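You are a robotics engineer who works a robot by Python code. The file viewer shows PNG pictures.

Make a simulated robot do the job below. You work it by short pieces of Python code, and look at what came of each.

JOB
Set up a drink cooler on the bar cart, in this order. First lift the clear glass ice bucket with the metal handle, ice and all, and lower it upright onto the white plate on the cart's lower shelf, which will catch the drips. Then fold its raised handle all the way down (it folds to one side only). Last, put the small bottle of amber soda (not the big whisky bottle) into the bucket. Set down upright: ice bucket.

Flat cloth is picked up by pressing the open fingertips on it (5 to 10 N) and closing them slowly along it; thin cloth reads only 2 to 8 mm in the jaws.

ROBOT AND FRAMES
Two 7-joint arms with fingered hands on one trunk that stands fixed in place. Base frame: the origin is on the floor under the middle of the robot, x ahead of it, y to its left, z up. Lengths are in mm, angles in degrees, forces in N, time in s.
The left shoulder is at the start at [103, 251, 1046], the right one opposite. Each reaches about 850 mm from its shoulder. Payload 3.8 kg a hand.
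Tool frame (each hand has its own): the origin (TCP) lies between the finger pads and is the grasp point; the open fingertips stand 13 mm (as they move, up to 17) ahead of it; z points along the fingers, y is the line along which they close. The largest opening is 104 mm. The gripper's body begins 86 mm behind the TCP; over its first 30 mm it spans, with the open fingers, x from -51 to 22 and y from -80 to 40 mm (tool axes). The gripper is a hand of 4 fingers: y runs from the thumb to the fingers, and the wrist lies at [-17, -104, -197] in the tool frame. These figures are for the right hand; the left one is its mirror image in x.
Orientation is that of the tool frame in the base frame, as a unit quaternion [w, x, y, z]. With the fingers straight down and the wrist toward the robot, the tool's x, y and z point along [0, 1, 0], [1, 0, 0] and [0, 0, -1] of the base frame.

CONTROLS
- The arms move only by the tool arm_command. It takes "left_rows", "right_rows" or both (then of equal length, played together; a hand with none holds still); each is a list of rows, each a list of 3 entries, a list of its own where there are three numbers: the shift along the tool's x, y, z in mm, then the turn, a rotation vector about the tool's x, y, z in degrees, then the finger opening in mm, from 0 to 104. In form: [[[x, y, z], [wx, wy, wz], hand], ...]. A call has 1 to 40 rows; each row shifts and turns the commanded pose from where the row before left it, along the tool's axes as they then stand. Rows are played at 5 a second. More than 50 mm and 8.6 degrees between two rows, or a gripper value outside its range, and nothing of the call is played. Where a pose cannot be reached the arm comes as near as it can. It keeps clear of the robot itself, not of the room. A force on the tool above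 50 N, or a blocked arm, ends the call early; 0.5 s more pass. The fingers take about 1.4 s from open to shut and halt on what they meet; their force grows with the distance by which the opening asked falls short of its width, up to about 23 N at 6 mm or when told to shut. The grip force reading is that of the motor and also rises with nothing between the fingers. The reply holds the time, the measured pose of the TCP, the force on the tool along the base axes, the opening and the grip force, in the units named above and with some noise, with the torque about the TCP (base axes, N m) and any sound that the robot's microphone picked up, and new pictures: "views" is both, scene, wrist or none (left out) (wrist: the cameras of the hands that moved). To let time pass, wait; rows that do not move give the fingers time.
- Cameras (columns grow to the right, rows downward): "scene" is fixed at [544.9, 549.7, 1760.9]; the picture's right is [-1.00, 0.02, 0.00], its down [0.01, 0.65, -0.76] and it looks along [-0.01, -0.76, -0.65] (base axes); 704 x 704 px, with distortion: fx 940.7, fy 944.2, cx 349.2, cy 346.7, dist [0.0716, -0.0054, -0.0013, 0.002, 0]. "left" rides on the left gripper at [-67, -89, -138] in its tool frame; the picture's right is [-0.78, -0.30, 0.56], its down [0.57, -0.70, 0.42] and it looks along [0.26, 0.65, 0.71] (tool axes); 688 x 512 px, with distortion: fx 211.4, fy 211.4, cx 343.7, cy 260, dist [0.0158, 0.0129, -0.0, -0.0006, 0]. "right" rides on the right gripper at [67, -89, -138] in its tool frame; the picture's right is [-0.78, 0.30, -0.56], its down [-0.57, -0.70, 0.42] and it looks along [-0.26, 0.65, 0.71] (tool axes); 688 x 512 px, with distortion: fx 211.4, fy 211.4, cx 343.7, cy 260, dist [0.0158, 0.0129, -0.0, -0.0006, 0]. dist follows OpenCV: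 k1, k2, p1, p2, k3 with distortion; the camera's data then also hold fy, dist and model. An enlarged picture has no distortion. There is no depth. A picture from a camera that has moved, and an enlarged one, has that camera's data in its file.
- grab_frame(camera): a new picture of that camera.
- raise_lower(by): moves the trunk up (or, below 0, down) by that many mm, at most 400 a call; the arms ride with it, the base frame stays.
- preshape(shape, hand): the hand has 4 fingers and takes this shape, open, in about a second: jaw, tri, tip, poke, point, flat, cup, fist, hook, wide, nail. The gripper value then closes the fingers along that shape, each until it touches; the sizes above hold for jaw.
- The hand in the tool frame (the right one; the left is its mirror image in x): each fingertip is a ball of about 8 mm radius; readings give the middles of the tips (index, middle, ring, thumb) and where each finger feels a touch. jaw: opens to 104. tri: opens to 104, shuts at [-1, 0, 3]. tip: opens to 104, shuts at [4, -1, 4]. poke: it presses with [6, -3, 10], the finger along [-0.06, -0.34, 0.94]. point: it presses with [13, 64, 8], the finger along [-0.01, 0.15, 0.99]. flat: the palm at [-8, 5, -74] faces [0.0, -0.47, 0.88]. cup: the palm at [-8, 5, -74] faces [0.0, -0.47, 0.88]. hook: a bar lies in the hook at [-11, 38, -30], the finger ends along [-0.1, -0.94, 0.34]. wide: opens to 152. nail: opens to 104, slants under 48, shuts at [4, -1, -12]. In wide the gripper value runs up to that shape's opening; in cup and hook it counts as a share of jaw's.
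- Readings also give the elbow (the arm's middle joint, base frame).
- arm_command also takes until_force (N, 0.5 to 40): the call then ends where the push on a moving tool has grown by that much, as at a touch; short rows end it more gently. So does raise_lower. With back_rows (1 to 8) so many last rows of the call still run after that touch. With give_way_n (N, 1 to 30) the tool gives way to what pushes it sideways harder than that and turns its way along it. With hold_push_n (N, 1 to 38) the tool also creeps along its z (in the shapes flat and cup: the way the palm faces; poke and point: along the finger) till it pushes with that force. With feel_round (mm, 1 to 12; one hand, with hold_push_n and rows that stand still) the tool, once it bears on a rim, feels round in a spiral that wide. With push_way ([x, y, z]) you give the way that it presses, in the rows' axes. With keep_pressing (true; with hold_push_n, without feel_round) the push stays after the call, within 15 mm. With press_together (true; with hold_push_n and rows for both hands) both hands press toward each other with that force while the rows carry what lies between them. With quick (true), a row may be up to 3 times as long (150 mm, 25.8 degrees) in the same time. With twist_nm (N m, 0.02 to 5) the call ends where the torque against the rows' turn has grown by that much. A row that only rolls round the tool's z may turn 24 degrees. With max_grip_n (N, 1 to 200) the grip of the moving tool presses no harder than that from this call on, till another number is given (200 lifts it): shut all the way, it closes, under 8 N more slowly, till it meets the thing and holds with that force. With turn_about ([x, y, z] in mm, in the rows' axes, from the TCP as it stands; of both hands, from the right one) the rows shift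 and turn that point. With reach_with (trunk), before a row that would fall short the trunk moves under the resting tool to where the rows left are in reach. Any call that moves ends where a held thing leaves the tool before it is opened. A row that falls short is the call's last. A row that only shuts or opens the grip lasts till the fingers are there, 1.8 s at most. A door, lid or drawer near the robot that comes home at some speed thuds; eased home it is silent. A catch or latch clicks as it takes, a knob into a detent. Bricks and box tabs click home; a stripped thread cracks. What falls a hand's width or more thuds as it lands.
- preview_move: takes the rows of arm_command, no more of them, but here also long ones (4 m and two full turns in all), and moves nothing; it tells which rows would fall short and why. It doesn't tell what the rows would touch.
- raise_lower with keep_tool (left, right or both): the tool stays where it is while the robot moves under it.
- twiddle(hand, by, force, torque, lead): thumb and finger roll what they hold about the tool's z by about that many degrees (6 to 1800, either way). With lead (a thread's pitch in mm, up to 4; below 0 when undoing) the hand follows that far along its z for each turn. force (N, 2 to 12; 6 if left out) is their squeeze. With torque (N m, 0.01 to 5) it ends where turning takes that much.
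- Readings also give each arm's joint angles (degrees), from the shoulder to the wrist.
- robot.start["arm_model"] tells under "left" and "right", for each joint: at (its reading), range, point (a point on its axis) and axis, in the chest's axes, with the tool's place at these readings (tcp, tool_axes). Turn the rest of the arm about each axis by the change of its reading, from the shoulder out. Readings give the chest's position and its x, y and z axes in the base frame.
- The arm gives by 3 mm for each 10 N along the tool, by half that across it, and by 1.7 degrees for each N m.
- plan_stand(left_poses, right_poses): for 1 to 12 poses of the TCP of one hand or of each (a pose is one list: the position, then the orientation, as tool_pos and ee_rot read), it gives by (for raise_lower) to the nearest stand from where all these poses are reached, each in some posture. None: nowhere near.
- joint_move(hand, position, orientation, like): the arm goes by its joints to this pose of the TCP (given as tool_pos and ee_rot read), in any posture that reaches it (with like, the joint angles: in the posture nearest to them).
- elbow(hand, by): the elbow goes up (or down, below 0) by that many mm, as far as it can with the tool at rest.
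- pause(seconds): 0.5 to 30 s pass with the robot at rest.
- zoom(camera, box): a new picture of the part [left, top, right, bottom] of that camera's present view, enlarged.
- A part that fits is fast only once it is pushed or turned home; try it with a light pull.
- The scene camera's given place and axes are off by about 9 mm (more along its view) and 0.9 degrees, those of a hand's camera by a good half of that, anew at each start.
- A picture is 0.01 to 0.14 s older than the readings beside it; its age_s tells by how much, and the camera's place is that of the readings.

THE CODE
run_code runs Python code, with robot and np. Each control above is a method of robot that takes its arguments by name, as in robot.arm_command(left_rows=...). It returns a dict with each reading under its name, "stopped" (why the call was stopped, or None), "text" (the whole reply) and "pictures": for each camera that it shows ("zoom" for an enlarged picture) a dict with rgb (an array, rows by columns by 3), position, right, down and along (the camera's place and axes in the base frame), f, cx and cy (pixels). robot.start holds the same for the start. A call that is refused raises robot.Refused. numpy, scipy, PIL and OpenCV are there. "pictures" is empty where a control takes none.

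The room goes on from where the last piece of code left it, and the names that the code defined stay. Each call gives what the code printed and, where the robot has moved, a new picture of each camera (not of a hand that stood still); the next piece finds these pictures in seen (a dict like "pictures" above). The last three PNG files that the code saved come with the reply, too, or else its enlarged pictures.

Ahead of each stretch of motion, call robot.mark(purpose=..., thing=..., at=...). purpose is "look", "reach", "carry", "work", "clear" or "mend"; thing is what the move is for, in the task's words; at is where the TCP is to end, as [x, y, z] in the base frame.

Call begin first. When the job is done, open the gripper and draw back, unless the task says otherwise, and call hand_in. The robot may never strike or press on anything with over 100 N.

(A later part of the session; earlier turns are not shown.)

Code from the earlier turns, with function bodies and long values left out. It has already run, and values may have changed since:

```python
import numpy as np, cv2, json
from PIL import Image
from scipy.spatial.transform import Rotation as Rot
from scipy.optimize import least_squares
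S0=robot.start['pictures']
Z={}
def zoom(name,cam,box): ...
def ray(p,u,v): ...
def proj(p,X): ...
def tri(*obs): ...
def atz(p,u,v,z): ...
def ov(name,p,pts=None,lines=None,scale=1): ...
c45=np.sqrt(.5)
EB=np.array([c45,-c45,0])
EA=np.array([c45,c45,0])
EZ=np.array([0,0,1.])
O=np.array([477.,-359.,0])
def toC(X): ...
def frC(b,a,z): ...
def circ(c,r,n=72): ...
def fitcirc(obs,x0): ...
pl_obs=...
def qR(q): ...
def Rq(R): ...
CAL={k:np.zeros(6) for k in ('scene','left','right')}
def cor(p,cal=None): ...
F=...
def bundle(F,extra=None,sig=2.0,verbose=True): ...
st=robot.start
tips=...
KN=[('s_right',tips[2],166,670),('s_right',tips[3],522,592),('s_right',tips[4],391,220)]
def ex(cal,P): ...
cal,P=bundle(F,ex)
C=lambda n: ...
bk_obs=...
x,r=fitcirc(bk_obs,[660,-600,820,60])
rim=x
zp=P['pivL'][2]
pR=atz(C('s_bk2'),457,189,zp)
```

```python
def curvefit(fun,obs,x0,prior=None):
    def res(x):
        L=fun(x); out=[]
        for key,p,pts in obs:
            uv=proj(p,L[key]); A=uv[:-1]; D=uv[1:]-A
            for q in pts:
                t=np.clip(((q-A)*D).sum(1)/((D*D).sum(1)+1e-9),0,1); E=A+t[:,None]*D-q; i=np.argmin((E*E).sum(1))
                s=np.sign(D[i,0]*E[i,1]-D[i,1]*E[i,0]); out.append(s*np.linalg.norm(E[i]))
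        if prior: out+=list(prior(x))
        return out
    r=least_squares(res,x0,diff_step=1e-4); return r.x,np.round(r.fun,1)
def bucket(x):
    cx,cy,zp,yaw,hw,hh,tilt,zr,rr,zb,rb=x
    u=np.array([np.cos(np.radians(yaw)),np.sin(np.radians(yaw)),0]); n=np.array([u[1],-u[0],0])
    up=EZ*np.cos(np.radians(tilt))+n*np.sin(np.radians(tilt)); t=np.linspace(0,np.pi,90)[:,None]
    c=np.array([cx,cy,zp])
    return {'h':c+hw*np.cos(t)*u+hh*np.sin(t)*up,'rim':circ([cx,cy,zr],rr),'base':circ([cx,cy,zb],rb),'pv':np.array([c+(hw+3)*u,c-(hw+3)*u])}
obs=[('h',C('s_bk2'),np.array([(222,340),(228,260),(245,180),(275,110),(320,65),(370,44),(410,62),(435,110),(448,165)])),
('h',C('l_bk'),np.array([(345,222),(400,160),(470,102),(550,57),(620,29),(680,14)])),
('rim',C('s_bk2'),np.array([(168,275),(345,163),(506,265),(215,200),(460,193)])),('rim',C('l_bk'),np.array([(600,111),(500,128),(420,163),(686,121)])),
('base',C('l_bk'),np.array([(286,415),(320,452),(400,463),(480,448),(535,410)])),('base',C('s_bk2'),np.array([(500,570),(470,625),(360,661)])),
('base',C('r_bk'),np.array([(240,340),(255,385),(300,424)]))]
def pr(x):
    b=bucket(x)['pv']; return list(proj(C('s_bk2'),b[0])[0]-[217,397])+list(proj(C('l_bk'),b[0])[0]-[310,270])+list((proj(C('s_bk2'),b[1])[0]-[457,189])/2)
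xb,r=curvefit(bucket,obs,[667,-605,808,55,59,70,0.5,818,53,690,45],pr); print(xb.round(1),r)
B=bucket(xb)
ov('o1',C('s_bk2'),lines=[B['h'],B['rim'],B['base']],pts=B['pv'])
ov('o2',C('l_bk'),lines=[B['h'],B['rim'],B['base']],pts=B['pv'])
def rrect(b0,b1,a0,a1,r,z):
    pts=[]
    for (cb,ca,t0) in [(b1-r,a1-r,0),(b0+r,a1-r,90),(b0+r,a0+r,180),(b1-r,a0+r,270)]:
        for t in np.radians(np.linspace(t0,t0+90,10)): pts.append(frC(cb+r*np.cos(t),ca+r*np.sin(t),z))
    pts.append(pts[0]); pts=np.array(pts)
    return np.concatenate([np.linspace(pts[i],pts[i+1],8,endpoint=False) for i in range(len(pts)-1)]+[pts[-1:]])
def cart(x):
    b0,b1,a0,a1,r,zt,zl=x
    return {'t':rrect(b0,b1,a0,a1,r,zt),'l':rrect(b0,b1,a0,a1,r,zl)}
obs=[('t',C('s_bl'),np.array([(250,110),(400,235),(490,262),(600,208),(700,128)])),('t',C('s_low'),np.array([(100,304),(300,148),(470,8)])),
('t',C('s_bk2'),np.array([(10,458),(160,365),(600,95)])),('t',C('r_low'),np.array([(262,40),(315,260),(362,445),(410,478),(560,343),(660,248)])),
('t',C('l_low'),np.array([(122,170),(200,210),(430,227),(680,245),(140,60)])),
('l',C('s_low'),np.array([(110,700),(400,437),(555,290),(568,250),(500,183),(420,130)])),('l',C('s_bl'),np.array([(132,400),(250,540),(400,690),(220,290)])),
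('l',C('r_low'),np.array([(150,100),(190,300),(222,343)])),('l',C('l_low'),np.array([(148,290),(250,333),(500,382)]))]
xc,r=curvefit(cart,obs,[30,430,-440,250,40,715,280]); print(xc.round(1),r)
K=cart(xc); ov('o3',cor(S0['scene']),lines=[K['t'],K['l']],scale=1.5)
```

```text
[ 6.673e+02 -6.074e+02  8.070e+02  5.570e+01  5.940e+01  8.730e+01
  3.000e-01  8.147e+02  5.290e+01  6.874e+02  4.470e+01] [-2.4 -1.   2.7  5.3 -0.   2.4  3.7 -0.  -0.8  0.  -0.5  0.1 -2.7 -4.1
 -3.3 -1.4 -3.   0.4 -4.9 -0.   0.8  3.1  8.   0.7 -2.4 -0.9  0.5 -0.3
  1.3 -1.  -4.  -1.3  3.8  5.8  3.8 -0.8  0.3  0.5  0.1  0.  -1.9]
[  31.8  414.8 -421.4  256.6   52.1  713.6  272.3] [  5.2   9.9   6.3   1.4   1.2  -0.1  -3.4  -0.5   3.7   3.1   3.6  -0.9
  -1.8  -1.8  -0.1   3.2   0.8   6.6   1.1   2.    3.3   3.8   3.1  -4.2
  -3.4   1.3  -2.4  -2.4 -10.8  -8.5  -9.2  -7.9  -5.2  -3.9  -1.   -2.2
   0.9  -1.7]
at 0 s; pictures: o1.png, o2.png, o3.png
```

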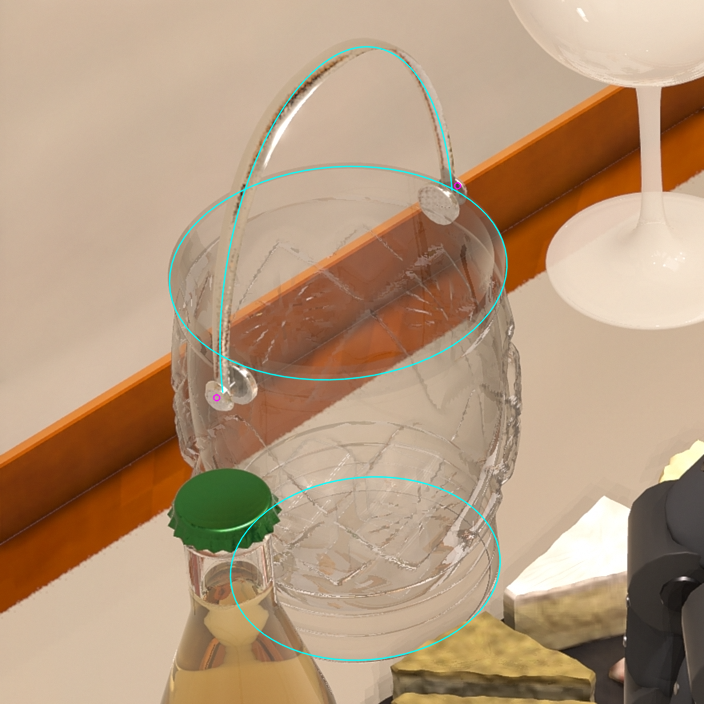

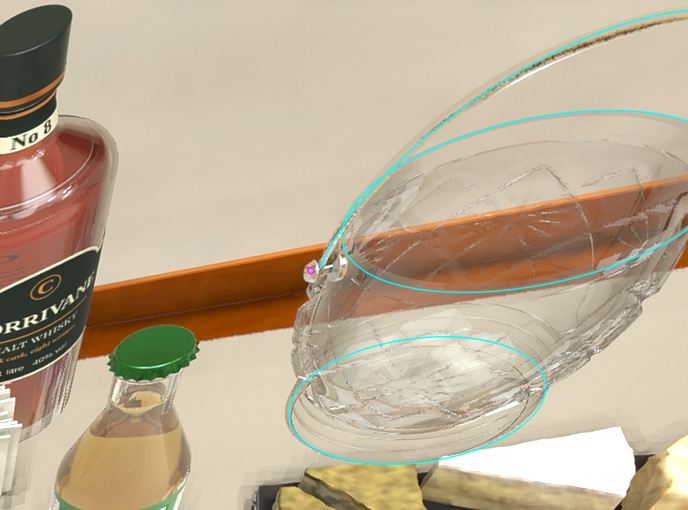

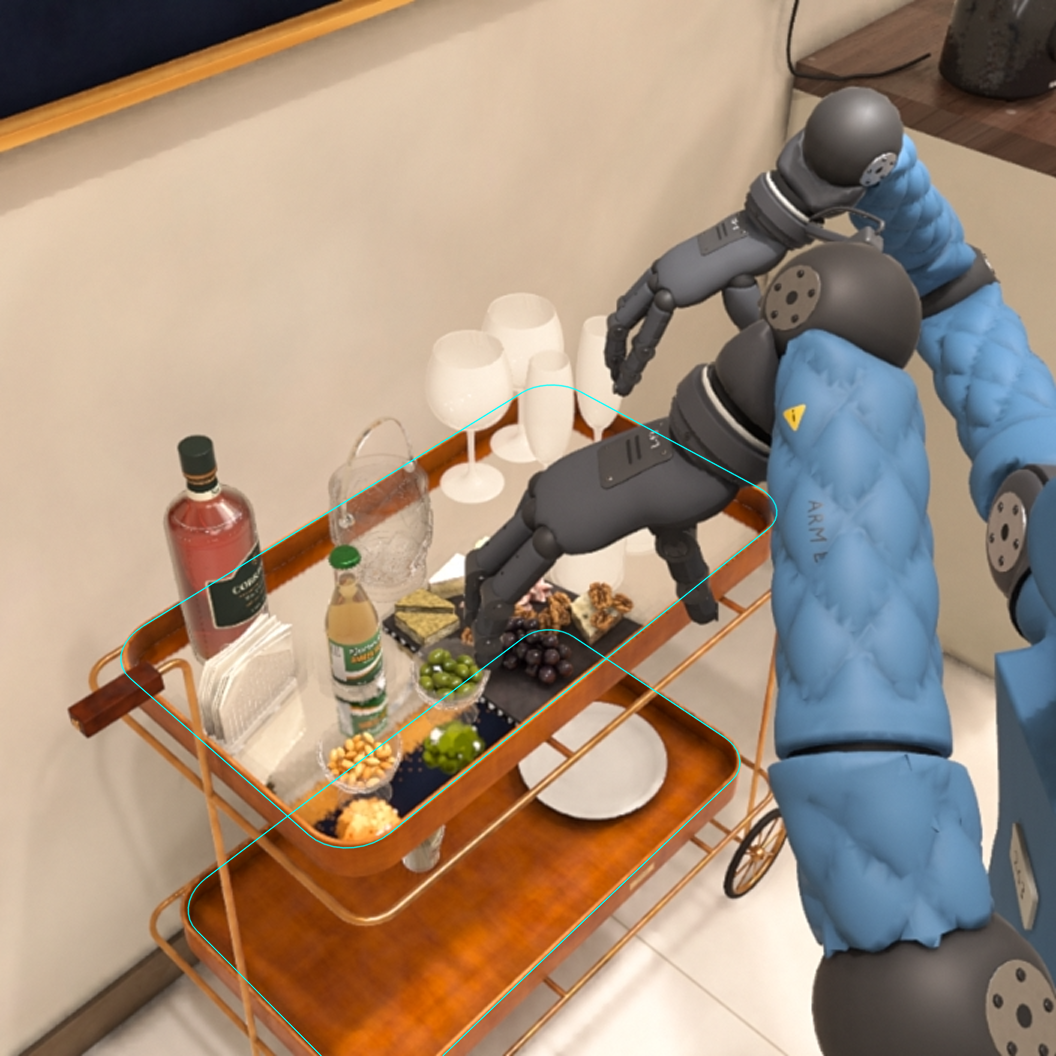

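```python
Lc=cor(S0['left']);Rc=cor(S0['right']);Sc=cor(S0['scene'])
for z in (100,200,300):
    print(z,'L',[atz(Lc,u,v,z)[:2].tolist() for u,v in [(480,500),(483,455),(505,430),(540,425),(600,445),(680,488)]])
    print(z,'R',[atz(Rc,u,v,z)[:2].tolist() for u,v in [(5,337),(60,345),(100,370),(107,400),(90,450),(45,505)]])
AM=robot.start['arm_model']['right']
q0=np.array(AM['at']); PT=np.array(AM['point']); AX=np.array(AM['axis']); AX/=np.linalg.norm(AX,axis=1)[:,None]; RNG=np.array(AM['range'])
T0=np.array(AM['tcp']); U,_,Vt=np.linalg.svd(np.array(AM['tool_axes']).T); R0=U@Vt
def rod(a,t):
    K=np.array([[0,-a[2],a[1]],[a[2],0,-a[0]],[-a[1],a[0],0]]); return np.eye(3)+np.sin(t)*K+(1-np.cos(t))*K@K
def fk(q,ch):
    R=ch[1].copy(); t=ch[0].copy(); pts=[];axs=[]
    for i in range(7):
        pts.append(R@PT[i]+t); axs.append(R@AX[i])
        Ri=rod(AX[i],np.radians(q[i]-q0[i])); t=t+R@(PT[i]-Ri@PT[i]); R=R@Ri
    return R@T0+t,R@R0,np.array(pts),np.array(axs)
def chest(r): return (np.array(r['chest position'],float),np.array(r['chest axes'],float).T)
CH0=chest(robot.start)
p,R,pts,_=fk(q0,CH0); print(p,R.round(3),pts.round(0))
for e in (2,60,90,124,144):
    q=q0.copy();q[3]=e; pts=fk(q,CH0)[2]; print(e,np.linalg.norm(pts[5]-pts[1]))
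def Rtool(yaw,phi,roll=0):
    # palm-down family: z tilts phi from straight down toward heading yaw; roll about z
    return Rot.from_euler('z',yaw,degrees=True).as_matrix()@Rot.from_euler('y',-phi,degrees=True).as_matrix()@np.array([[0,1,0],[1,0,0],[0,0,-1.]]).T@Rot.from_euler('z',roll,degrees=True).as_matrix()
print(Rtool(0,90).round(2))
for phi in (50,60,70):
  for yaw in (-34,-45):
    print(phi,yaw,robot.plan_stand(right_poses=[[420,-690,461]+Rq(Rtool(yaw,phi))])['text'])
```

```text
100 L [[156.3, 246.1], [251.8, 153.2], [293.6, 29.4], [278.2, -85.5], [203.8, -192.8], [112.8, -266.9]]
100 R [[271.7, 105.7], [290.1, 3.3], [264.7, -129.2], [206.0, -208.7], [105.2, -271.0], [12.7, -280.1]]
200 L [[175.6, 219.0], [263.4, 133.6], [301.8, 19.8], [287.7, -85.8], [219.2, -184.5], [135.6, -252.6]]
200 R [[273.0, 65.1], [289.8, -28.2], [266.7, -148.9], [213.1, -221.4], [121.3, -278.2], [37.0, -286.5]]
300 L [[194.9, 191.8], [275.0, 114.0], [310.0, 10.1], [297.1, -86.2], [234.7, -176.2], [158.5, -238.2]]
300 R [[274.4, 24.5], [289.5, -59.7], [268.6, -168.7], [220.3, -234.1], [137.4, -285.4], [61.3, -292.8]]
[ 372.65925 -415.64523 1087.2641 ] [[-0.     1.     0.003]
 [ 1.     0.    -0.001]
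 [-0.001  0.003 -1.   ]] [[ 104. -181. 1046.]
 [ 104. -250. 1046.]
 [ 104. -347. 1044.]
 [ 122. -573. 1064.]
 [ 175. -545. 1143.]
 [ 268. -432. 1284.]
 [ 301. -432. 1240.]]
2 620.9993294088677
60 566.6748359339646
90 480.55754079706736
124 343.9755626944548
144 248.9294899415426
[[ 0.  0.  1.]
 [ 1.  0.  0.]
 [ 0.  1. -0.]]
50 -34 by: -200.0
50 -45 by: -200.0
60 -34 by: -200.0
60 -45 by: -200.0
70 -34 by: -200.0
70 -45 by: -200.0
at 0 s; pictures: scene
```

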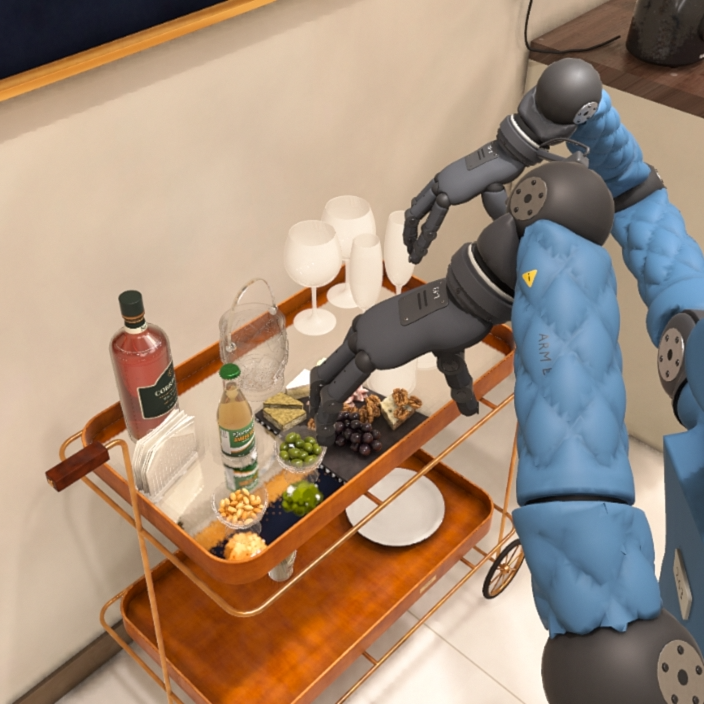

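```python
from scipy.spatial.transform import Slerp
from scipy.interpolate import CubicSpline, PchipInterpolator
def ik(p,R,ch,q,wlim=1.0,swz=None):
    qs=np.array(q,float)
    mid=RNG.mean(1); half=(RNG[:,1]-RNG[:,0])/2
    def res(x):
        P_,R_,pts,_=fk(x,ch)
        o=list((P_-p))+list(np.degrees(Rot.from_matrix(R_@R.T).as_rotvec())*3)+list((x-qs)*0.02)+list(wlim*0.5*np.abs((x-mid)/half)**6)
        return o
    r=least_squares(res,np.clip(qs,RNG[:,0]+.01,RNG[:,1]-.01),bounds=(RNG[:,0],RNG[:,1]),max_nfev=30)
    return r.x,np.linalg.norm(r.fun[:6])
def path(way,vmax=35,wmax=6.0,ease=True):
    # way: list of (p,R,open); smooth curve through them, cut into rows
    P_=np.array([w[0] for w in way],float); Rs=Rot.from_matrix([w[1] for w in way]); G=np.array([w[2] for w in way],float)
    seg=[max(np.linalg.norm(P_[i+1]-P_[i])/vmax,np.degrees((Rs[i].inv()*Rs[i+1]).magnitude())/wmax,1e-3) for i in range(len(way)-1)]
    s=np.r_[0,np.cumsum(seg)]; L=s[-1]
    k=2.0 if ease is True else float(ease); k=min(k,L)
    n=int(np.ceil(L+k)); T=L+k; t=np.linspace(0,T,n+1)[1:]
    u=np.where(t<k,t*t/(2*k+1e-9),np.where(t>T-k,L-(T-t)**2/(2*k+1e-9),t-k/2)); u=np.clip(u,0,L)
    f=PchipInterpolator(s,toCf(P_)) if len(way)>2 else (lambda x:np.array([np.interp(x,s,toCf(P_)[:,j]) for j in range(3)]).T)
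    PP=f(u); PP=O+PP[:,:1]*EB+PP[:,1:2]*EA+PP[:,2:]*EZ
    RR=Slerp(s,Rs)(u).as_matrix(); GG=np.interp(u,s,G)
    return [(PP[i],RR[i],GG[i]) for i in range(n)]
def toCf(X): X=np.array(X,float)-O; return np.stack([X@EB,X@EA,X@EZ],-1)
def rows_of(start,poses):
    p,R=start; out=[]
    for P_,R_,g in poses:
        out.append([(R.T@(P_-p)).round(2).tolist(),np.degrees(Rot.from_matrix(R.T@R_).as_rotvec()).round(3).tolist(),round(float(g),1)]); p,R=P_,R_
    return out
def sim(poses,ch,q,every=2):
    for i,(p,R,g) in enumerate(poses):
        q,e=ik(p,R,ch,q)
        if i%every==0 or i==len(poses)-1:
            pts=fk(q,ch)[2]; print(i,'tcpC',toC(p).round(),'q',q.round(),'err',round(e,1),'elb',pts[3].round(),'wrC',toC(pts[5]).round())
    return q
np.set_printoptions(suppress=True,linewidth=200)
CUR=(np.array(robot.start['right_tool_pos']),qR(robot.start['right_ee_rot']))
APEX=np.array([667.3,-607.4,893.]); YAW=-34.3; PHI=65
Rg=Rtool(YAW,PHI); nH=np.array([np.cos(np.radians(YAW)),np.sin(np.radians(YAW)),0]); uH=np.array([-nH[1],nH[0],0])
w1=[(CUR[0],CUR[1],104),(APEX-90*nH+25*EZ,Rg,50),(APEX,Rg,50)]
ps=path(w1); q=sim(ps,CH0,q0)
w2=[(APEX,Rg,0),(APEX+[0,0,90],Rg,0),(frC(120,30,985),Rtool(-10,PHI),0),(frC(-60,90,975),Rtool(15,PHI),0),(frC(-95,90,900),Rtool(15,PHI),0),(frC(-95,60,720),Rtool(5,PHI),0)]
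ps2=path(w2); q=sim(ps2,CH0,q)
print(robot.preview_move(right_rows=rows_of(CUR,ps[1::2]+ps2[1::2]))['text'])
```

```text
0 tcpC [ -27. -113. 1080.] q [  20.   87.   48.  126.   97. -106.   35.] err 0.0 elb [ 123. -573. 1054.] wrC [ -95. -200. 1274.]
2 tcpC [  -5. -107. 1051.] q [  16.   78.   51.  134.   83. -104.   35.] err 0.0 elb [ 125. -570. 1002.] wrC [-106. -201. 1227.]
4 tcpC [  28.  -99. 1021.] q [  8.  68.  52. 141.  65. -97.  34.] err 0.0 elb [ 114. -558.  946.] wrC [-108. -197. 1168.]
6 tcpC [ 68. -90. 993.] q [  2.  59.  47. 144.  43. -85.  33.] err 0.0 elb [  96. -537.  897.] wrC [ -98. -187. 1106.]
8 tcpC [113. -80. 967.] q [  1.  50.  36. 141.  20. -70.  35.] err 0.0 elb [  87. -510.  854.] wrC [ -76. -170. 1043.]
10 tcpC [162. -70. 943.] q [  5.  40.  25. 132.  -2. -55.  37.] err 0.0 elb [  99. -468.  807.] wrC [ -44. -147.  978.]
12 tcpC [214. -59. 921.] q [ 14.  27.  21. 118. -23. -36.  41.] err 0.0 elb [ 136. -406.  764.] wrC [  -0. -120.  915.]
14 tcpC [276. -48. 902.] q [ 23.  25.  20. 102. -28. -25.  43.] err 0.0 elb [ 184. -396.  768.] wrC [  60. -105.  890.]
16 tcpC [310. -41. 893.] q [ 29.  25.  20.  92. -31. -20.  44.] err 0.0 elb [ 212. -395.  778.] wrC [ 95. -99. 882.]
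0 tcpC [310. -41. 904.] q [ 30.  26.  19.  93. -29. -22.  44.] err 0.0 elb [ 213. -402.  782.] wrC [ 95. -99. 892.]
2 tcpC [310. -41. 974.] q [ 33.  35.  15.  98. -19. -32.  41.] err 0.0 elb [ 222. -440.  812.] wrC [ 95. -99. 962.]
4 tcpC [293. -35. 984.] q [ 30.  40.  14. 102. -11. -32.  41.] err 0.0 elb [ 201. -462.  822.] wrC [  84. -112.  972.]
6 tcpC [224.  -8. 985.] q [ 20.  41.  16. 115.  -6. -34.  41.] err 0.0 elb [ 162. -469.  815.] wrC [  29. -115.  973.]
8 tcpC [142.  22. 985.] q [ 12.  41.  16. 129.  -3. -37.  42.] err 0.0 elb [ 130. -466.  807.] wrC [ -37. -111.  974.]
10 tcpC [ 72.  48. 984.] q [  7.  41.  15. 138.   0. -37.  42.] err 0.0 elb [ 107. -467.  806.] wrC [ -84. -111.  973.]
12 tcpC [  0.  75. 982.] q [  3.  41.  12. 144.   2. -33.  43.] err 7.7 elb [  91. -468.  807.] wrC [-120. -107.  964.]
14 tcpC [-56.  90. 976.] q [ -3.  45.  10. 144.   1. -19.  47.] err 22.7 elb [  72. -483.  824.] wrC [-126. -111.  946.]
16 tcpC [-92.  90. 923.] q [-11.  32.   5. 144.  -8. -10.  41.] err 21.2 elb [  19. -425.  787.] wrC [-166. -110.  886.]
18 tcpC [-95.  88. 855.] q [-18.  22.   1. 142. -15.  -8.  35.] err 0.0 elb [ -22. -371.  774.] wrC [-200. -109.  844.]
20 tcpC [-95.  77. 789.] q [-22.  11.   2. 132. -19.   6.  30.] err 0.0 elb [ -51. -313.  769.] wrC [-213. -112.  777.]
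22 tcpC [-95.  62. 729.] q [-23.   3.   5. 121. -20.  18.  26.] err 0.0 elb [ -60. -272.  768.] wrC [-224. -120.  717.]
23 tcpC [-95.  60. 720.] q [-23.   3.   5. 120. -20.  20.  25.] err 0.0 elb [ -60. -267.  768.] wrC [-225. -121.  708.]
right hand would fall short: row 15, 16, 17, 18 (row 15: joint 4 at its end (1 is at the shoulder); short by 57.0 mm and 7.0 degrees; another posture of the arm reaches the last pose; with reach_with the robot looks for a place from which the rows are in reach)
right fingertips at the last pose, as now bent (base frame): [[478.0, -233.0, 774.0], [482.0, -256.0, 775.0], [480.0, -280.0, 775.0], [428.0, -249.0, 667.0]]
at 0 s; pictures: scene
```

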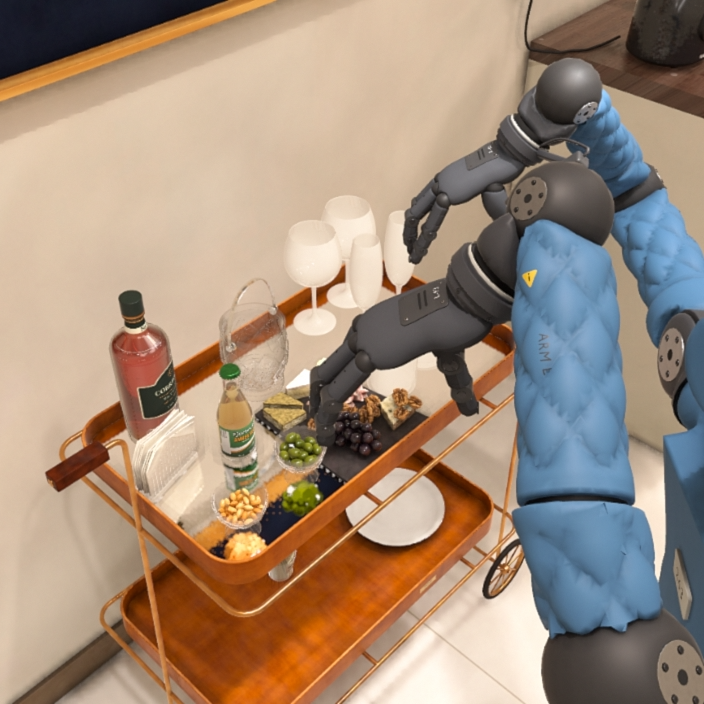

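```python
PHI=78; Rg=Rtool(YAW,PHI)
PRE=APEX-75*Rg[:,2]
w1=[(CUR[0],CUR[1],104),(frC(130,-78,1010),Rtool(-18,38),75),(PRE,Rg,44)]
ps=path(w1,vmax=38,wmax=7); q=sim(ps,CH0,q0); print(len(ps))
psb=path([(PRE,Rg,44),(APEX,Rg,44)]); q=sim(psb,CH0,q)
w2=[(APEX,Rg,0),(APEX+[0,0,70],Rg,0),(frC(265,-42,993),Rg,0),(frC(150,-32,993),Rtool(-22,PHI),0),(frC(55,35,990),Rtool(2,PHI),0),(frC(-45,125,965),Rtool(22,PHI),0),(frC(-90,130,890),Rtool(20,PHI),0),(frC(-95,90,720),Rtool(5,PHI),0)]
ps2=path(w2); q=sim(ps2,CH0,q); print(len(ps2))
print(robot.preview_move(right_rows=rows_of(CUR,ps+psb[-1:]+ps2[1::2]))['text'])
print('glass low',toC(atz(C('s_bl'),630,297,250)),'tumbler',toC(atz(C('r_gl'),213,367,785)),toC(atz(C('r_gl'),135,365,688)))
```

```text
0 tcpC [ -23. -112. 1082.] q [  20.   87.   48.  125.   97. -105.   34.] err 0.0 elb [ 123. -573. 1056.] wrC [ -90. -199. 1276.]
2 tcpC [  25. -101. 1064.] q [ 16.  80.  48. 128.  82. -99.  32.] err 0.0 elb [ 126. -571. 1012.] wrC [ -76. -201. 1236.]
4 tcpC [  76.  -90. 1041.] q [ 11.  71.  47. 131.  63. -89.  31.] err 0.0 elb [ 122. -561.  959.] wrC [ -61. -198. 1179.]
6 tcpC [ 122.  -80. 1015.] q [  8.  61.  41. 133.  43. -76.  32.] err 0.0 elb [ 114. -542.  906.] wrC [ -46. -188. 1115.]
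8 tcpC [161. -71. 988.] q [  7.  51.  33. 131.  20. -61.  34.] err 0.0 elb [ 110. -509.  852.] wrC [ -31. -170. 1043.]
10 tcpC [196. -64. 958.] q [ 11.  36.  25. 124.  -3. -42.  34.] err 0.0 elb [ 121. -451.  793.] wrC [ -10. -148.  966.]
12 tcpC [226. -57. 925.] q [ 18.  17.  27. 112. -23. -17.  32.] err 0.0 elb [ 157. -358.  746.] wrC [  16. -123.  886.]
14 tcpC [238. -55. 909.] q [ 24.   7.  33. 104. -29.  -2.  29.] err 0.0 elb [ 187. -307.  739.] wrC [  31. -111.  847.]
15
0 tcpC [244. -54. 907.] q [ 24.   8.  33. 103. -29.  -2.  29.] err 0.0 elb [ 192. -309.  740.] wrC [  37. -110.  846.]
2 tcpC [287. -45. 898.] q [ 32.   9.  34.  91. -30.   4.  27.] err 0.0 elb [ 229. -319.  755.] wrC [  80. -102.  837.]
4 tcpC [310. -41. 893.] q [ 36.  10.  35.  84. -30.   7.  26.] err 0.0 elb [ 249. -324.  766.] wrC [103. -97. 832.]
0 tcpC [310. -41. 903.] q [ 36.  11.  34.  85. -30.   5.  27.] err 0.0 elb [ 248. -329.  767.] wrC [103. -97. 842.]
2 tcpC [310. -41. 961.] q [ 36.  17.  29.  91. -27.  -5.  29.] err 0.0 elb [ 249. -358.  777.] wrC [103. -97. 900.]
4 tcpC [255. -42. 993.] q [ 29.  19.  26. 107. -23. -17.  29.] err 0.0 elb [ 213. -366.  764.] wrC [  49. -102.  932.]
6 tcpC [184. -37. 993.] q [ 17.  21.  25. 122. -16. -21.  31.] err 0.0 elb [ 150. -378.  752.] wrC [ -12. -123.  932.]
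8 tcpC [127. -24. 993.] q [  7.  24.  26. 131.  -9. -20.  34.] err 0.0 elb [  99. -395.  757.] wrC [ -54. -140.  932.]
10 tcpC [ 82.  11. 991.] q [  1.  29.  23. 134.  -3. -15.  37.] err 0.0 elb [  76. -417.  770.] wrC [ -71. -139.  930.]
12 tcpC [ 35.  53. 988.] q [  0.  33.  18. 136.  -0. -12.  39.] err 0.0 elb [  72. -431.  780.] wrC [ -86. -124.  927.]
14 tcpC [-17. 108. 977.] q [  3.  33.   7. 136.  -0.  -9.  38.] err 0.0 elb [  88. -429.  777.] wrC [-106.  -87.  916.]
16 tcpC [-62. 127. 950.] q [  1.  31.   1. 137.  -2.  -4.  36.] err 0.0 elb [  74. -415.  770.] wrC [-132.  -76.  889.]
18 tcpC [-90. 130. 885.] q [ -7.  20.  -2. 132.  -8.   7.  29.] err 0.0 elb [  27. -361.  752.] wrC [-167.  -70.  823.]
20 tcpC [-93. 122. 821.] q [-12.  10.  -2. 124. -12.  18.  22.] err 0.0 elb [  -4. -305.  746.] wrC [-190.  -69.  760.]
22 tcpC [-95. 103. 754.] q [-15.   2.   1. 113. -12.  31.  16.] err 0.0 elb [ -21. -263.  748.] wrC [-211.  -78.  693.]
24 tcpC [-95.  90. 720.] q [-15.  -0.   3. 107. -11.  38.  13.] err 0.0 elb [ -23. -249.  749.] wrC [-220.  -85.  659.]
25
every row is in reach
right fingertips at the last pose, as now bent (base frame): [[489.0, -210.0, 788.0], [493.0, -233.0, 789.0], [491.0, -257.0, 788.0], [464.0, -225.0, 672.0]]
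glass low [250.   -7.4 250. ] tumbler [ 145.7 -284.   785. ] [ 149.9 -288.9  688. ]
at 0 s; pictures: scene
```

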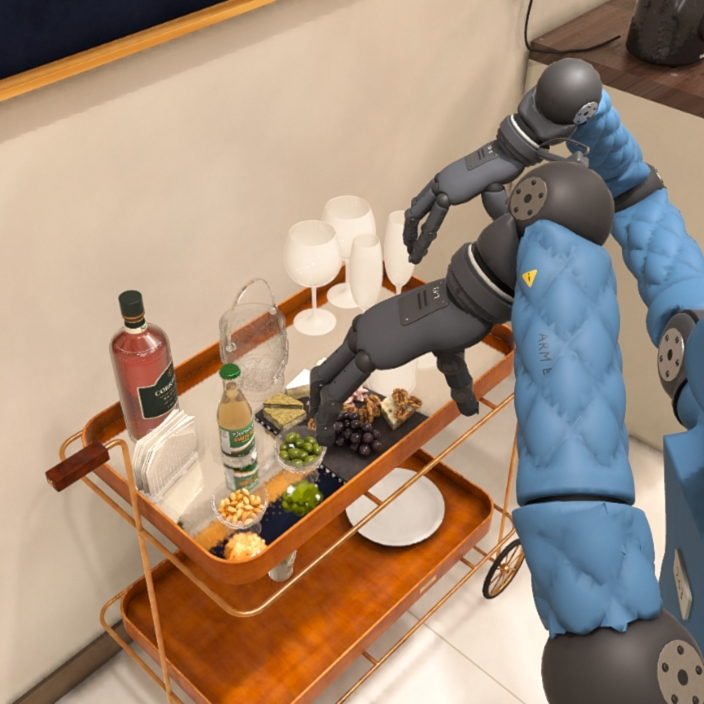

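```python
PHI=76; Rg=Rtool(YAW,PHI)
PRE=APEX-70*Rg[:,2]
LAST={}
def show(r):
    global LAST; LAST=r
    print('stopped:',r['stopped'])
    for k in ('time_s','right_tool_pos','right_contact_force','right_moment','right_opening','right_gripper_force','right_fingertips','right_joint angles','right_elbow','chest position'):
        if k in r: print(k,r[k])
    print('C',toC(r['right_tool_pos']))
    for l in r['text'].split('\n'):
        if any(w in l for w in ('sound','touch','short','heard')): print('>>',l)
def go(poses,**kw):
    global CUR
    r=robot.arm_command(right_rows=rows_of(CUR,poses),**kw)
    if r['stopped'] is None: CUR=(poses[-1][0],poses[-1][1])
    else: CUR=(np.array(r['right_tool_pos']),qR(r['right_ee_rot']))
    show(r)
    print('err',(np.array(r['right_tool_pos'])-poses[-1][0]).round(1),np.degrees(Rot.from_matrix(qR(r['right_ee_rot'])@poses[-1][1].T).as_rotvec()).round(1))
    return r
robot.mark(purpose='reach',thing='metal handle of the ice bucket',at=APEX.tolist())
r=robot.preshape(shape='tri',hand='right'); show(r)
w1=[(CUR[0],CUR[1],104),(frC(130,-78,1010),Rtool(-18,38),75),(PRE,Rg,44)]
r=go(path(w1,vmax=38,wmax=7)); print(r['text'])
```

```text
stopped: None
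time_s 0.9
right_tool_pos [375.7, -418.0, 1084.3]
right_contact_force [-0.5, 0.4, 0.1]
right_moment [-0.01, -0.03, 0.01]
right_opening 104.0
right_gripper_force 0.0
right_fingertips [[11.8, 59.6, 3.2], [-10.8, 60.1, 4.5], [-30.1, -7.2, -51.2], [0.9, -59.6, 0.9]]
right_joint angles [20.7, 88.9, 48.0, 124.5, 100.0, -105.9, 35.2]
right_elbow [121.7, -573.9, 1065.3]
chest position [88.3, -1.1, 1049.6]
C [ -29.9 -113.3 1084.3]
stopped: None
time_s 4.9
right_tool_pos [609.1, -569.0, 911.4]
right_contact_force [-0.2, 0.4, -0.7]
right_moment [0.0, -0.01, 0.01]
right_opening 42.4
right_gripper_force 0.2
right_fingertips [[8.2, 29.4, 4.1], [-11.6, 28.9, 3.0], [-29.9, -6.9, -53.6], [-0.4, -30.4, 3.1]]
right_joint angles [22.5, 10.5, 30.3, 105.8, -30.7, -7.6, 33.5]
right_elbow [183.7, -321.7, 741.8]
chest position [88.9, -1.3, 1050.1]
C [241.9 -55.1 911.4]
err [-2.1  0.1  1.5] [0.2 0.1 0. ]
time_s: 4.9
left_tool_pos: [486.3, -20.6, 1201.3]
left_ee_rot: [-0.001, 0.707, 0.707, 0.0]
left_contact_force: [-0.6, -0.4, 0.7]
left_moment: [0.01, 0.01, -0.01]
left_opening: 103.7
left_gripper_force: 0.0
left_shape: jaw
left_fingertips: [[-11.7, 58.8, 3.2], [11.5, 60.4, 3.7], [35.4, 60.6, 0.4], [-0.3, -60.8, 0.5]]
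left_joint angles: [136.4, 4.0, -63.2, 79.8, 81.1, -115.4, 72.9]
left_elbow: [363.6, 248.6, 1236.3]
right_tool_pos: [609.1, -569.0, 911.4]
right_ee_rot: [0.543, 0.698, 0.368, 0.288]
right_contact_force: [-0.2, 0.4, -0.7]
right_moment: [0.0, -0.01, 0.01]
right_opening: 42.4
right_gripper_force: 0.2
right_shape: tri
right_fingertips: [[8.2, 29.4, 4.1], [-11.6, 28.9, 3.0], [-29.9, -6.9, -53.6], [-0.4, -30.4, 3.1]]
right_joint angles: [22.5, 10.5, 30.3, 105.8, -30.7, -7.6, 33.5]
right_elbow: [183.7, -321.7, 741.8]
right joints allow a turn about the tool's z of: [50.0, -80.0]
trunk travel left (down, up): [-200.0, 556.0]
chest position: [88.9, -1.3, 1050.1]
chest axes: [[0.9742, 0.0003, -0.2257], [0.0, 1.0, 0.0011], [0.2257, -0.001, 0.9742]]
at 5 s; pictures: scene, right
```

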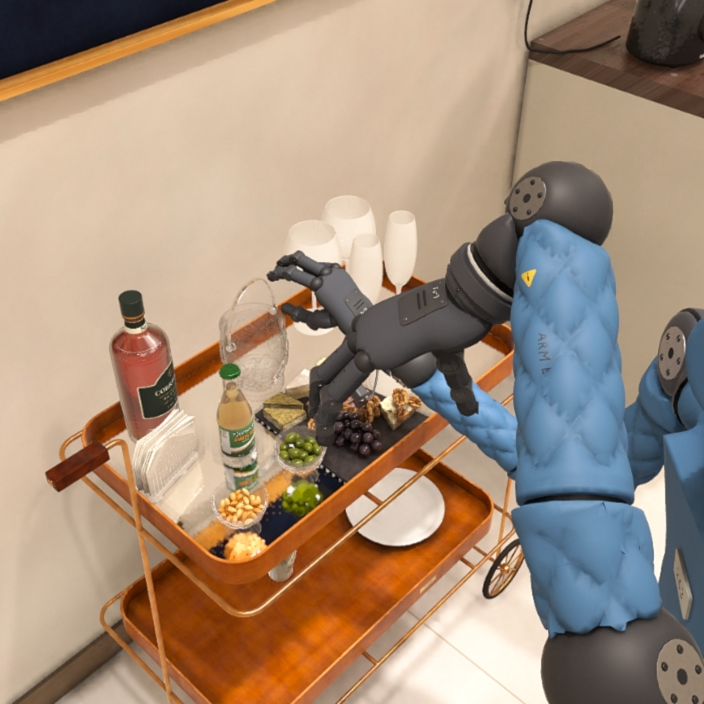

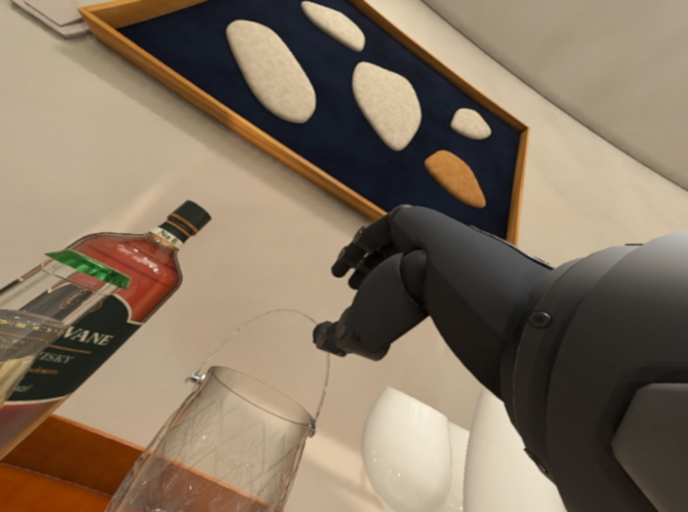

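```python
def zoom(name,cam,box,save=True):
    z=robot.zoom(camera=cam,box=box)['pictures']['zoom']; z['cam']=cam; Z[name]=z
    if save: Image.fromarray(z['rgb']).save(name+'.png')
    return z
PRE_R=dict(LAST)
zoom('r2_h','right',[170,290,370,440])
zoom('r2_b','right',[0,180,240,360])
zoom('s2_h','scene',[210,235,350,375])
```

```text
at 5 s; pictures: r2_h.png, r2_b.png, s2_h.png
```

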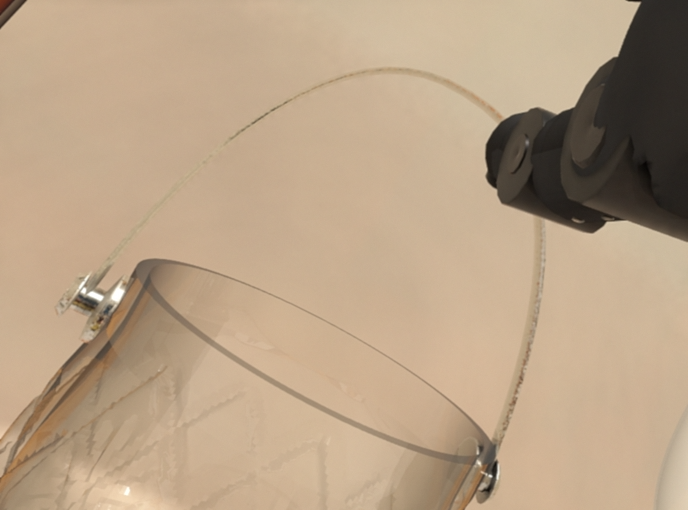

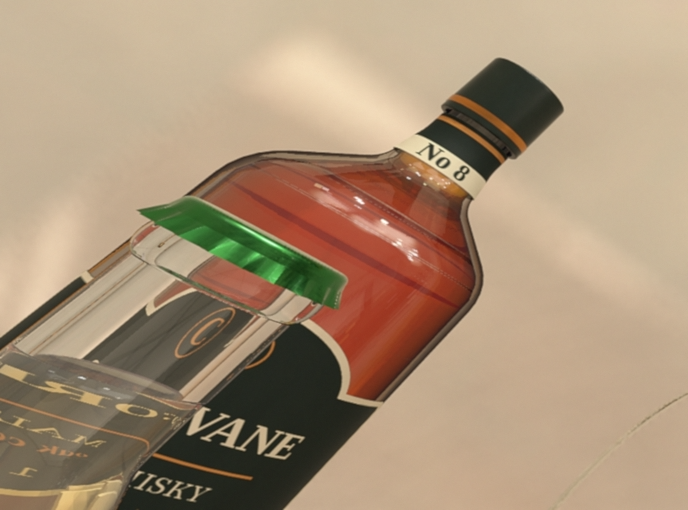

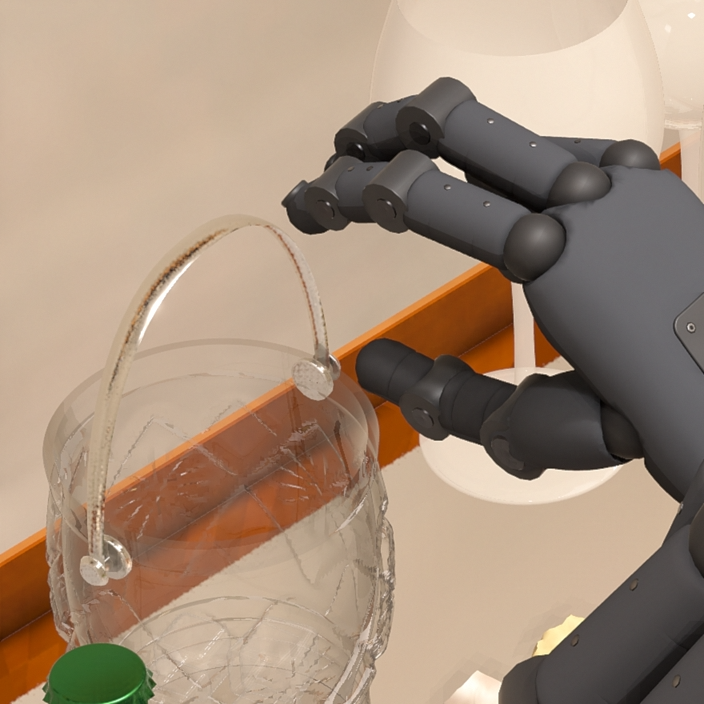

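```python
def tipsB(r): return np.array(r['right_tool_pos'])+np.array(r['right_fingertips'])@qR(r['right_ee_rot']).T
t2=tipsB(PRE_R)
print(proj(C('s2_h'),t2),proj(C('r2_h'),t2))
F['cap'].append(('r2_b',270,237)); F['pivL']+=[('r2_h',72,292),('s2_h',92,571)]; F['whisky'].append(('r2_b',531,83))
KN+=[('s2_h',t2[3],383,366),('s2_h',t2[0],309,209)]
cal,P=bundle(F,ex); CAL.update(cal)
for n,X,u,v in KN: print(proj(cor(Z[n]),X)[0]-[u,v])
def bucket(x):
    cx,cy,zp,yaw,hw,hh,tilt,zr,rr,zb,rb,e=x
    u=np.array([np.cos(np.radians(yaw)),np.sin(np.radians(yaw)),0]); n=np.array([u[1],-u[0],0])
    up=EZ*np.cos(np.radians(tilt))+n*np.sin(np.radians(tilt)); t=np.linspace(0,np.pi,90)[:,None]
    c=np.array([cx,cy,zp]); se=lambda v:np.sign(v)*np.abs(v)**e
    return {'h':c+hw*se(np.cos(t))*u+hh*se(np.sin(t))*up,'rim':circ([cx,cy,zr],rr),'base':circ([cx,cy,zb],rb),'pv':np.array([c+(hw+3)*u,c-(hw+3)*u]),'apex':c+hh*up}
def bobs(): return [('h',C('s_bk2'),np.array([(222,340),(228,260),(245,180),(275,110),(320,65),(370,44),(410,62),(435,110),(448,165)])),
('h',C('l_bk'),np.array([(345,222),(400,160),(470,102),(550,57),(620,29),(680,14)])),
('h',C('r2_h'),np.array([(110,260),(170,192),(235,136),(310,90),(390,70),(450,85),(495,113),(539,240),(533,325),(510,410)])),
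('rim',C('s_bk2'),np.array([(168,275),(345,163),(506,265),(215,200),(460,193)])),('rim',C('l_bk'),np.array([(600,111),(500,128),(420,163),(686,121)])),
('rim',C('r2_h'),np.array([(150,259),(250,286),(350,336),(440,395),(490,442)])),
('base',C('l_bk'),np.array([(286,415),(320,452),(400,463),(480,448),(535,410)])),('base',C('s_bk2'),np.array([(500,570),(470,625),(360,661)])),
('base',C('r_bk'),np.array([(240,340),(255,385),(300,424)]))]
def pr(x):
    b=bucket(x)['pv']; return list(proj(C('s_bk2'),b[0])[0]-[217,397])+list(proj(C('l_bk'),b[0])[0]-[310,270])+list((proj(C('s_bk2'),b[1])[0]-[457,189])/2)+list(proj(C('r2_h'),b[0])[0]-[72,292])
xb,r=curvefit(bucket,bobs(),list(xb[:11])+[1.0],pr); print(xb.round(1),r)
B=bucket(xb); print('apex',B['apex'])
ov('o1',C('s2_h'),lines=[B['h'],B['rim'],B['base']],pts=np.r_[B['pv'],t2,[B['apex']]])
ov('o2',C('r2_h'),lines=[B['h'],B['rim'],B['base']],pts=np.r_[B['pv'],t2,[B['apex']]])
```

```text
[[327.10009071 198.09684851]
 [370.17449483 166.53980237]
 [584.81175357 261.99155559]
 [396.19425493 355.90997701]] [[591.68982367 -53.63846684]
 [649.55616623 -13.67699739]
 [853.41049476  83.17190139]
 [542.42264147 171.26496523]]
scene [3.93 4.25 3.17 0.16 0.32 0.53]
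left [ 1.9   0.19 -3.34  0.08  0.31  0.24]
right [ 5.47 -0.77 -4.4  -0.09 -0.2  -0.17]
cap [ 685.  -457.9  857. ] [217.   77.1 857. ] [[0.1, -0.8], [1.0, -0.3], [0.5, -0.9], [-0.8, 0.2]]
pivL [ 697.3 -553.4  813.9] [293.2  18.3 813.9] [[-0.2, 0.5], [0.4, 0.6], [1.2, -0.3], [-0.6, 1.4]]
tstrut [ 470.7 -361.9  670.3] [ -2.4  -6.5 670.3] [[0.3, 0.1], [0.0, -0.1], [0.7, 0.4]]
lstrut1 [ 470.5 -362.2  238.6] [ -2.3  -6.9 238.6] [[-0.9, 0.2], [-0.5, -0.3], [-0.5, 0.9], [-0.5, 0.9]]
lstrut2 [ 271.1 -561.1  238.4] [  -2.7 -288.5  238.4] [[-1.0, -1.1], [-1.9, 0.2]]
label [ 366.6 -506.3  265.4] [  26.2 -182.2  265.4] [[-0.2, -0.1], [0.0, 0.3]]
g2 [ 504.9 -843.8  881.8] [ 362.5 -323.1  881.8] [[0.1, 0.5], [0.5, -0.1]]
f1 [ 480.4 -693.5  914.6] [ 238.9 -234.2  914.6] [[-1.4, 0.2], [-0.7, 1.2]]
f2 [ 422.1 -759.9  913.8] [ 244.7 -322.3  913.8] [[1.6, -0.8], [0.3, -1.2]]
whisky [ 817.  -503.6  954.7] [342.6 138.2 954.7] [[0.7, -0.5], [-1.5, 0.7], [0.9, -0.5], [0.4, 0.4]]
chandle [ 897.2 -256.8  853.5] [224.8 369.4 853.5] [[0.3, 0.6], [-0.1, -1.5]]
[-2.16755781  3.77953084]
[ 2.42019455 -3.10212221]
[-4.28097634  0.73926065]
[ 0.27896105 -0.31569716]
[ 4.4597713  -1.90533353]
[ 662.2 -603.   814.1   55.6   57.9   85.2    1.1  822.8   52.5  697.3   44.3    0.9] [-1.3 -2.3  0.3  4.2  1.8  3.4  4.8  2.5  2.3 -0.6 -2.7 -1.8 -2.5 -1.9 -1.3  1.8  0.8 -0.8 -0.1  0.8 -2.1 -0.  -3.6 -2.4 -2.9 -0.8 -3.3  0.5 -4.9 -0.2  0.6  3.4  8.7  0.  -2.5 -1.6  0.1  1.6  2.6
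 -0.5 -0.1  0.6 -0.7  0.2 -1.1 -4.4 -1.8  5.   5.7  2.4  1.7  1.4  0.5  1.6 -1.2  0.3  0.6 -0.8]
apex [ 663.55496278 -603.91581968  899.29604226]
at 5 s; pictures: o1.png, o2.png
```

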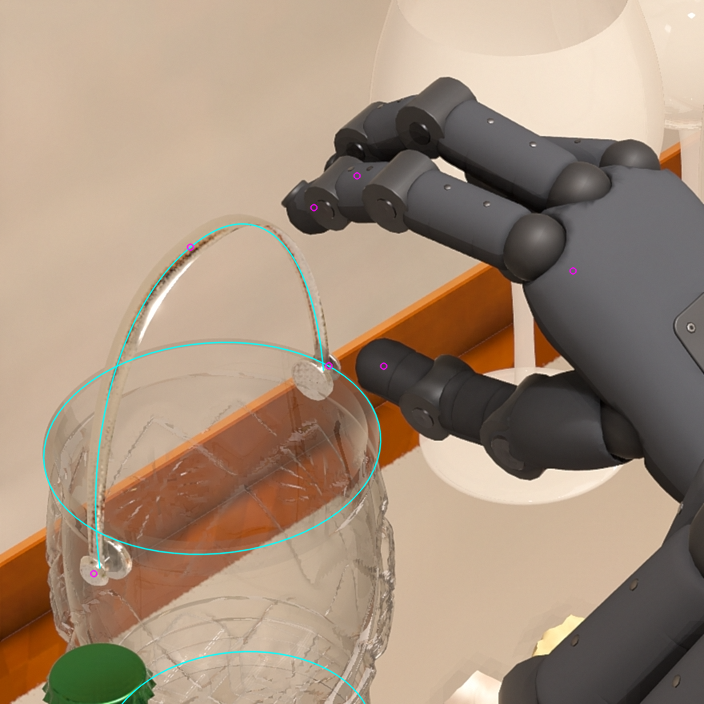

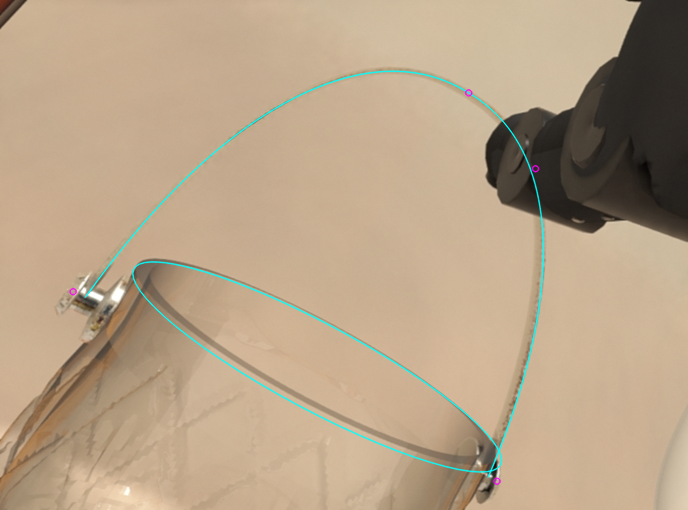

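```python
zoom('r2_f','right',[280,235,420,375],save=False)
def ball(p,X,r=8):
    d=X-p['position']; d/=np.linalg.norm(d); e1=np.cross(d,EZ); e1/=np.linalg.norm(e1); e2=np.cross(d,e1); t=np.linspace(0,2*np.pi,40)[:,None]
    return X+r*(np.cos(t)*e1+np.sin(t)*e2)
p=C('r2_f'); im=p['rgb'].astype(float); p['rgb']=(255*(im/255)**0.6).astype(np.uint8)
ov('o1',p,lines=[ball(p,t) for t in t2[[0,1,3]]],pts=t2,scale=1.5)
print(proj(p,t2)*1.5, p['position'], Z['r2_f']['position'])
R=qR(PRE_R['right_ee_rot']); print(R.T@(Z['r2_f']['position']-PRE_R['right_tool_pos']))
```

```text
[[469.15923644 211.73272113]
 [560.70206826 275.07004304]
 [877.70409853 426.93008835]
 [388.52526803 565.84396255]] [ 513.05456685 -424.24344874  860.80971056] [ 519.9 -425.7  859.9]
[  68.00394514  -87.88751286 -137.09496172]
at 5 s; pictures: o1.png
```

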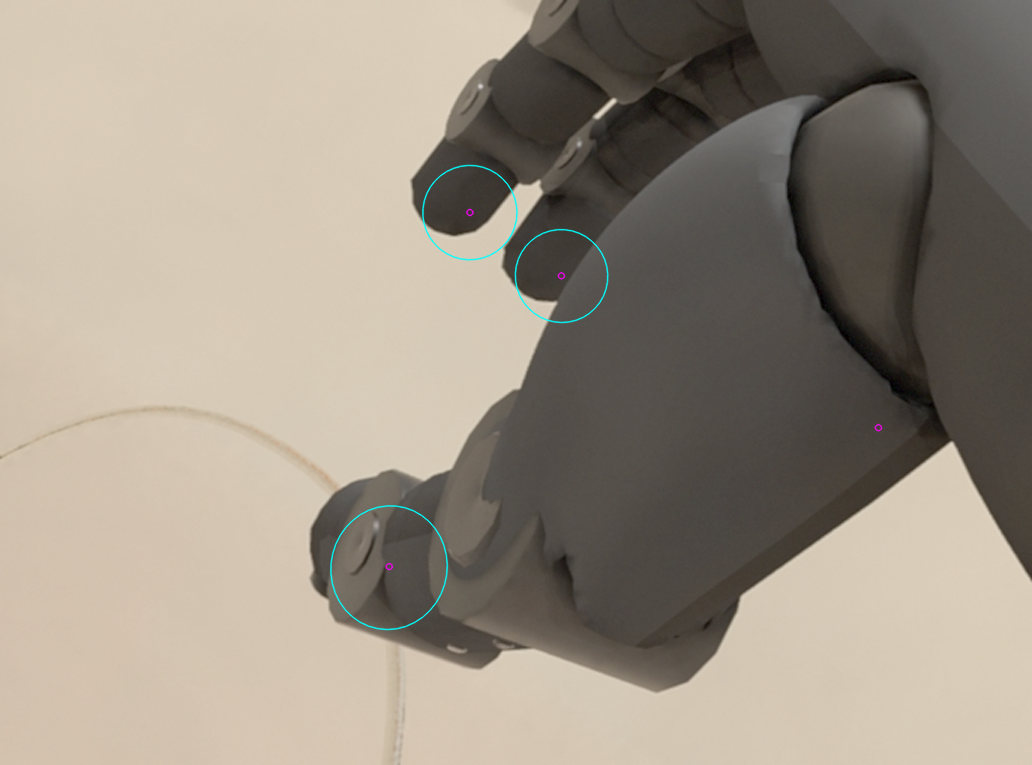

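```python
KN+=[('r2_f',t2[0],305,125),('r2_f',t2[1],366,169),('r2_f',t2[3],245,360)]
cal,P=bundle(F,ex); CAL.update(cal)
for n,X,u,v in KN: print(n,(proj(cor(Z[n]),X)[0]-[u,v]).round(1))
xb,r=curvefit(bucket,bobs(),xb,pr); print(xb.round(1),r)
B=bucket(xb); print('apex',B['apex'])
rr=robot.grab_frame(camera='right'); print(rr['text']); print(rr['pictures']['right']['position'])
```

```text
scene [3.19 4.9  2.81 0.21 0.37 0.48]
left [ 2.58  0.48 -3.7   0.11  0.41  0.25]
right [ 8.02  3.05 -4.89 -0.02 -0.32 -0.18]
cap [ 685.1 -461.1  854.7] [219.3  75.  854.7] [[0.1, -0.9], [0.8, -0.2], [0.1, -1.0], [-0.7, 0.3]]
pivL [ 697.4 -557.7  810.9] [296.4  15.4 810.9] [[-0.1, -0.0], [0.9, 0.6], [0.3, -0.3], [-0.5, 0.9]]
tstrut [ 469.6 -364.5  667.8] [ -1.3  -9.1 667.8] [[0.7, 0.2], [0.1, -0.2], [0.7, 0.1]]
lstrut1 [ 469.1 -364.7  235.7] [ -1.5  -9.6 235.7] [[-0.7, 0.3], [-0.7, -0.3], [-0.2, 0.8], [0.1, 0.7]]
lstrut2 [ 269.1 -564.3  235.6] [  -1.8 -292.2  235.6] [[-0.8, -1.0], [-1.6, 0.1]]
label [ 364.9 -509.9  261.9] [  27.4 -185.9  261.9] [[-0.0, -0.0], [0.0, 0.1]]
g2 [ 504.4 -849.2  879.4] [ 366.  -327.3  879.4] [[0.1, 0.5], [0.4, -0.1]]
f1 [ 479.9 -699.   911.9] [ 242.4 -238.4  911.9] [[-1.5, 0.0], [-0.9, 1.2]]
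f2 [ 421.3 -765.8  911.1] [ 248.3 -327.1  911.1] [[1.6, -1.0], [0.1, -1.1]]
whisky [ 817.3 -506.6  953.2] [345.  136.3 953.2] [[0.9, -1.1], [-1.6, 0.9], [0.7, -0.6], [0.2, 0.5]]
chandle [ 897.8 -259.   851.2] [226.8 368.3 851.2] [[0.3, 0.5], [-0.1, -1.3]]
s_right [-2.   3.6]
s_right [ 2.4 -2.9]
s_right [-4.5  1.6]
s2_h [-0.8  1.2]
s2_h [ 3.6 -0.4]
r2_f [-0.6  2. ]
r2_f [-0.5  0.4]
r2_f [ 3.5 -1.2]
[ 662.1 -607.6  811.1   55.3   58.3   86.4    0.7  820.3   52.5  693.8   44.5    0.9] [-1.4 -2.   0.7  4.5  1.4  1.7  2.3  0.3  0.6 -0.2 -2.2 -1.4 -2.3 -1.9 -1.6  1.2  0.4 -1.  -0.1  0.9 -1.7  0.8 -1.6 -0.1 -0.3 -1.8 -2.3  0.3 -4.2  0.8  0.7  3.4  8.5  0.1 -2.  -1.2  0.2  1.1  0.7
 -0.7 -0.2  0.5 -0.7  0.1 -1.  -4.2 -1.8  4.4  5.7  3.1  1.2  0.6  0.9  1.2 -0.4  0.3 -0.1 -0.7]
apex [ 662.99950397 -608.22957276  897.43869033]
taken
[ 519.9 -425.7  859.9]
at 5 s; pictures: none, as the robot has not moved
```

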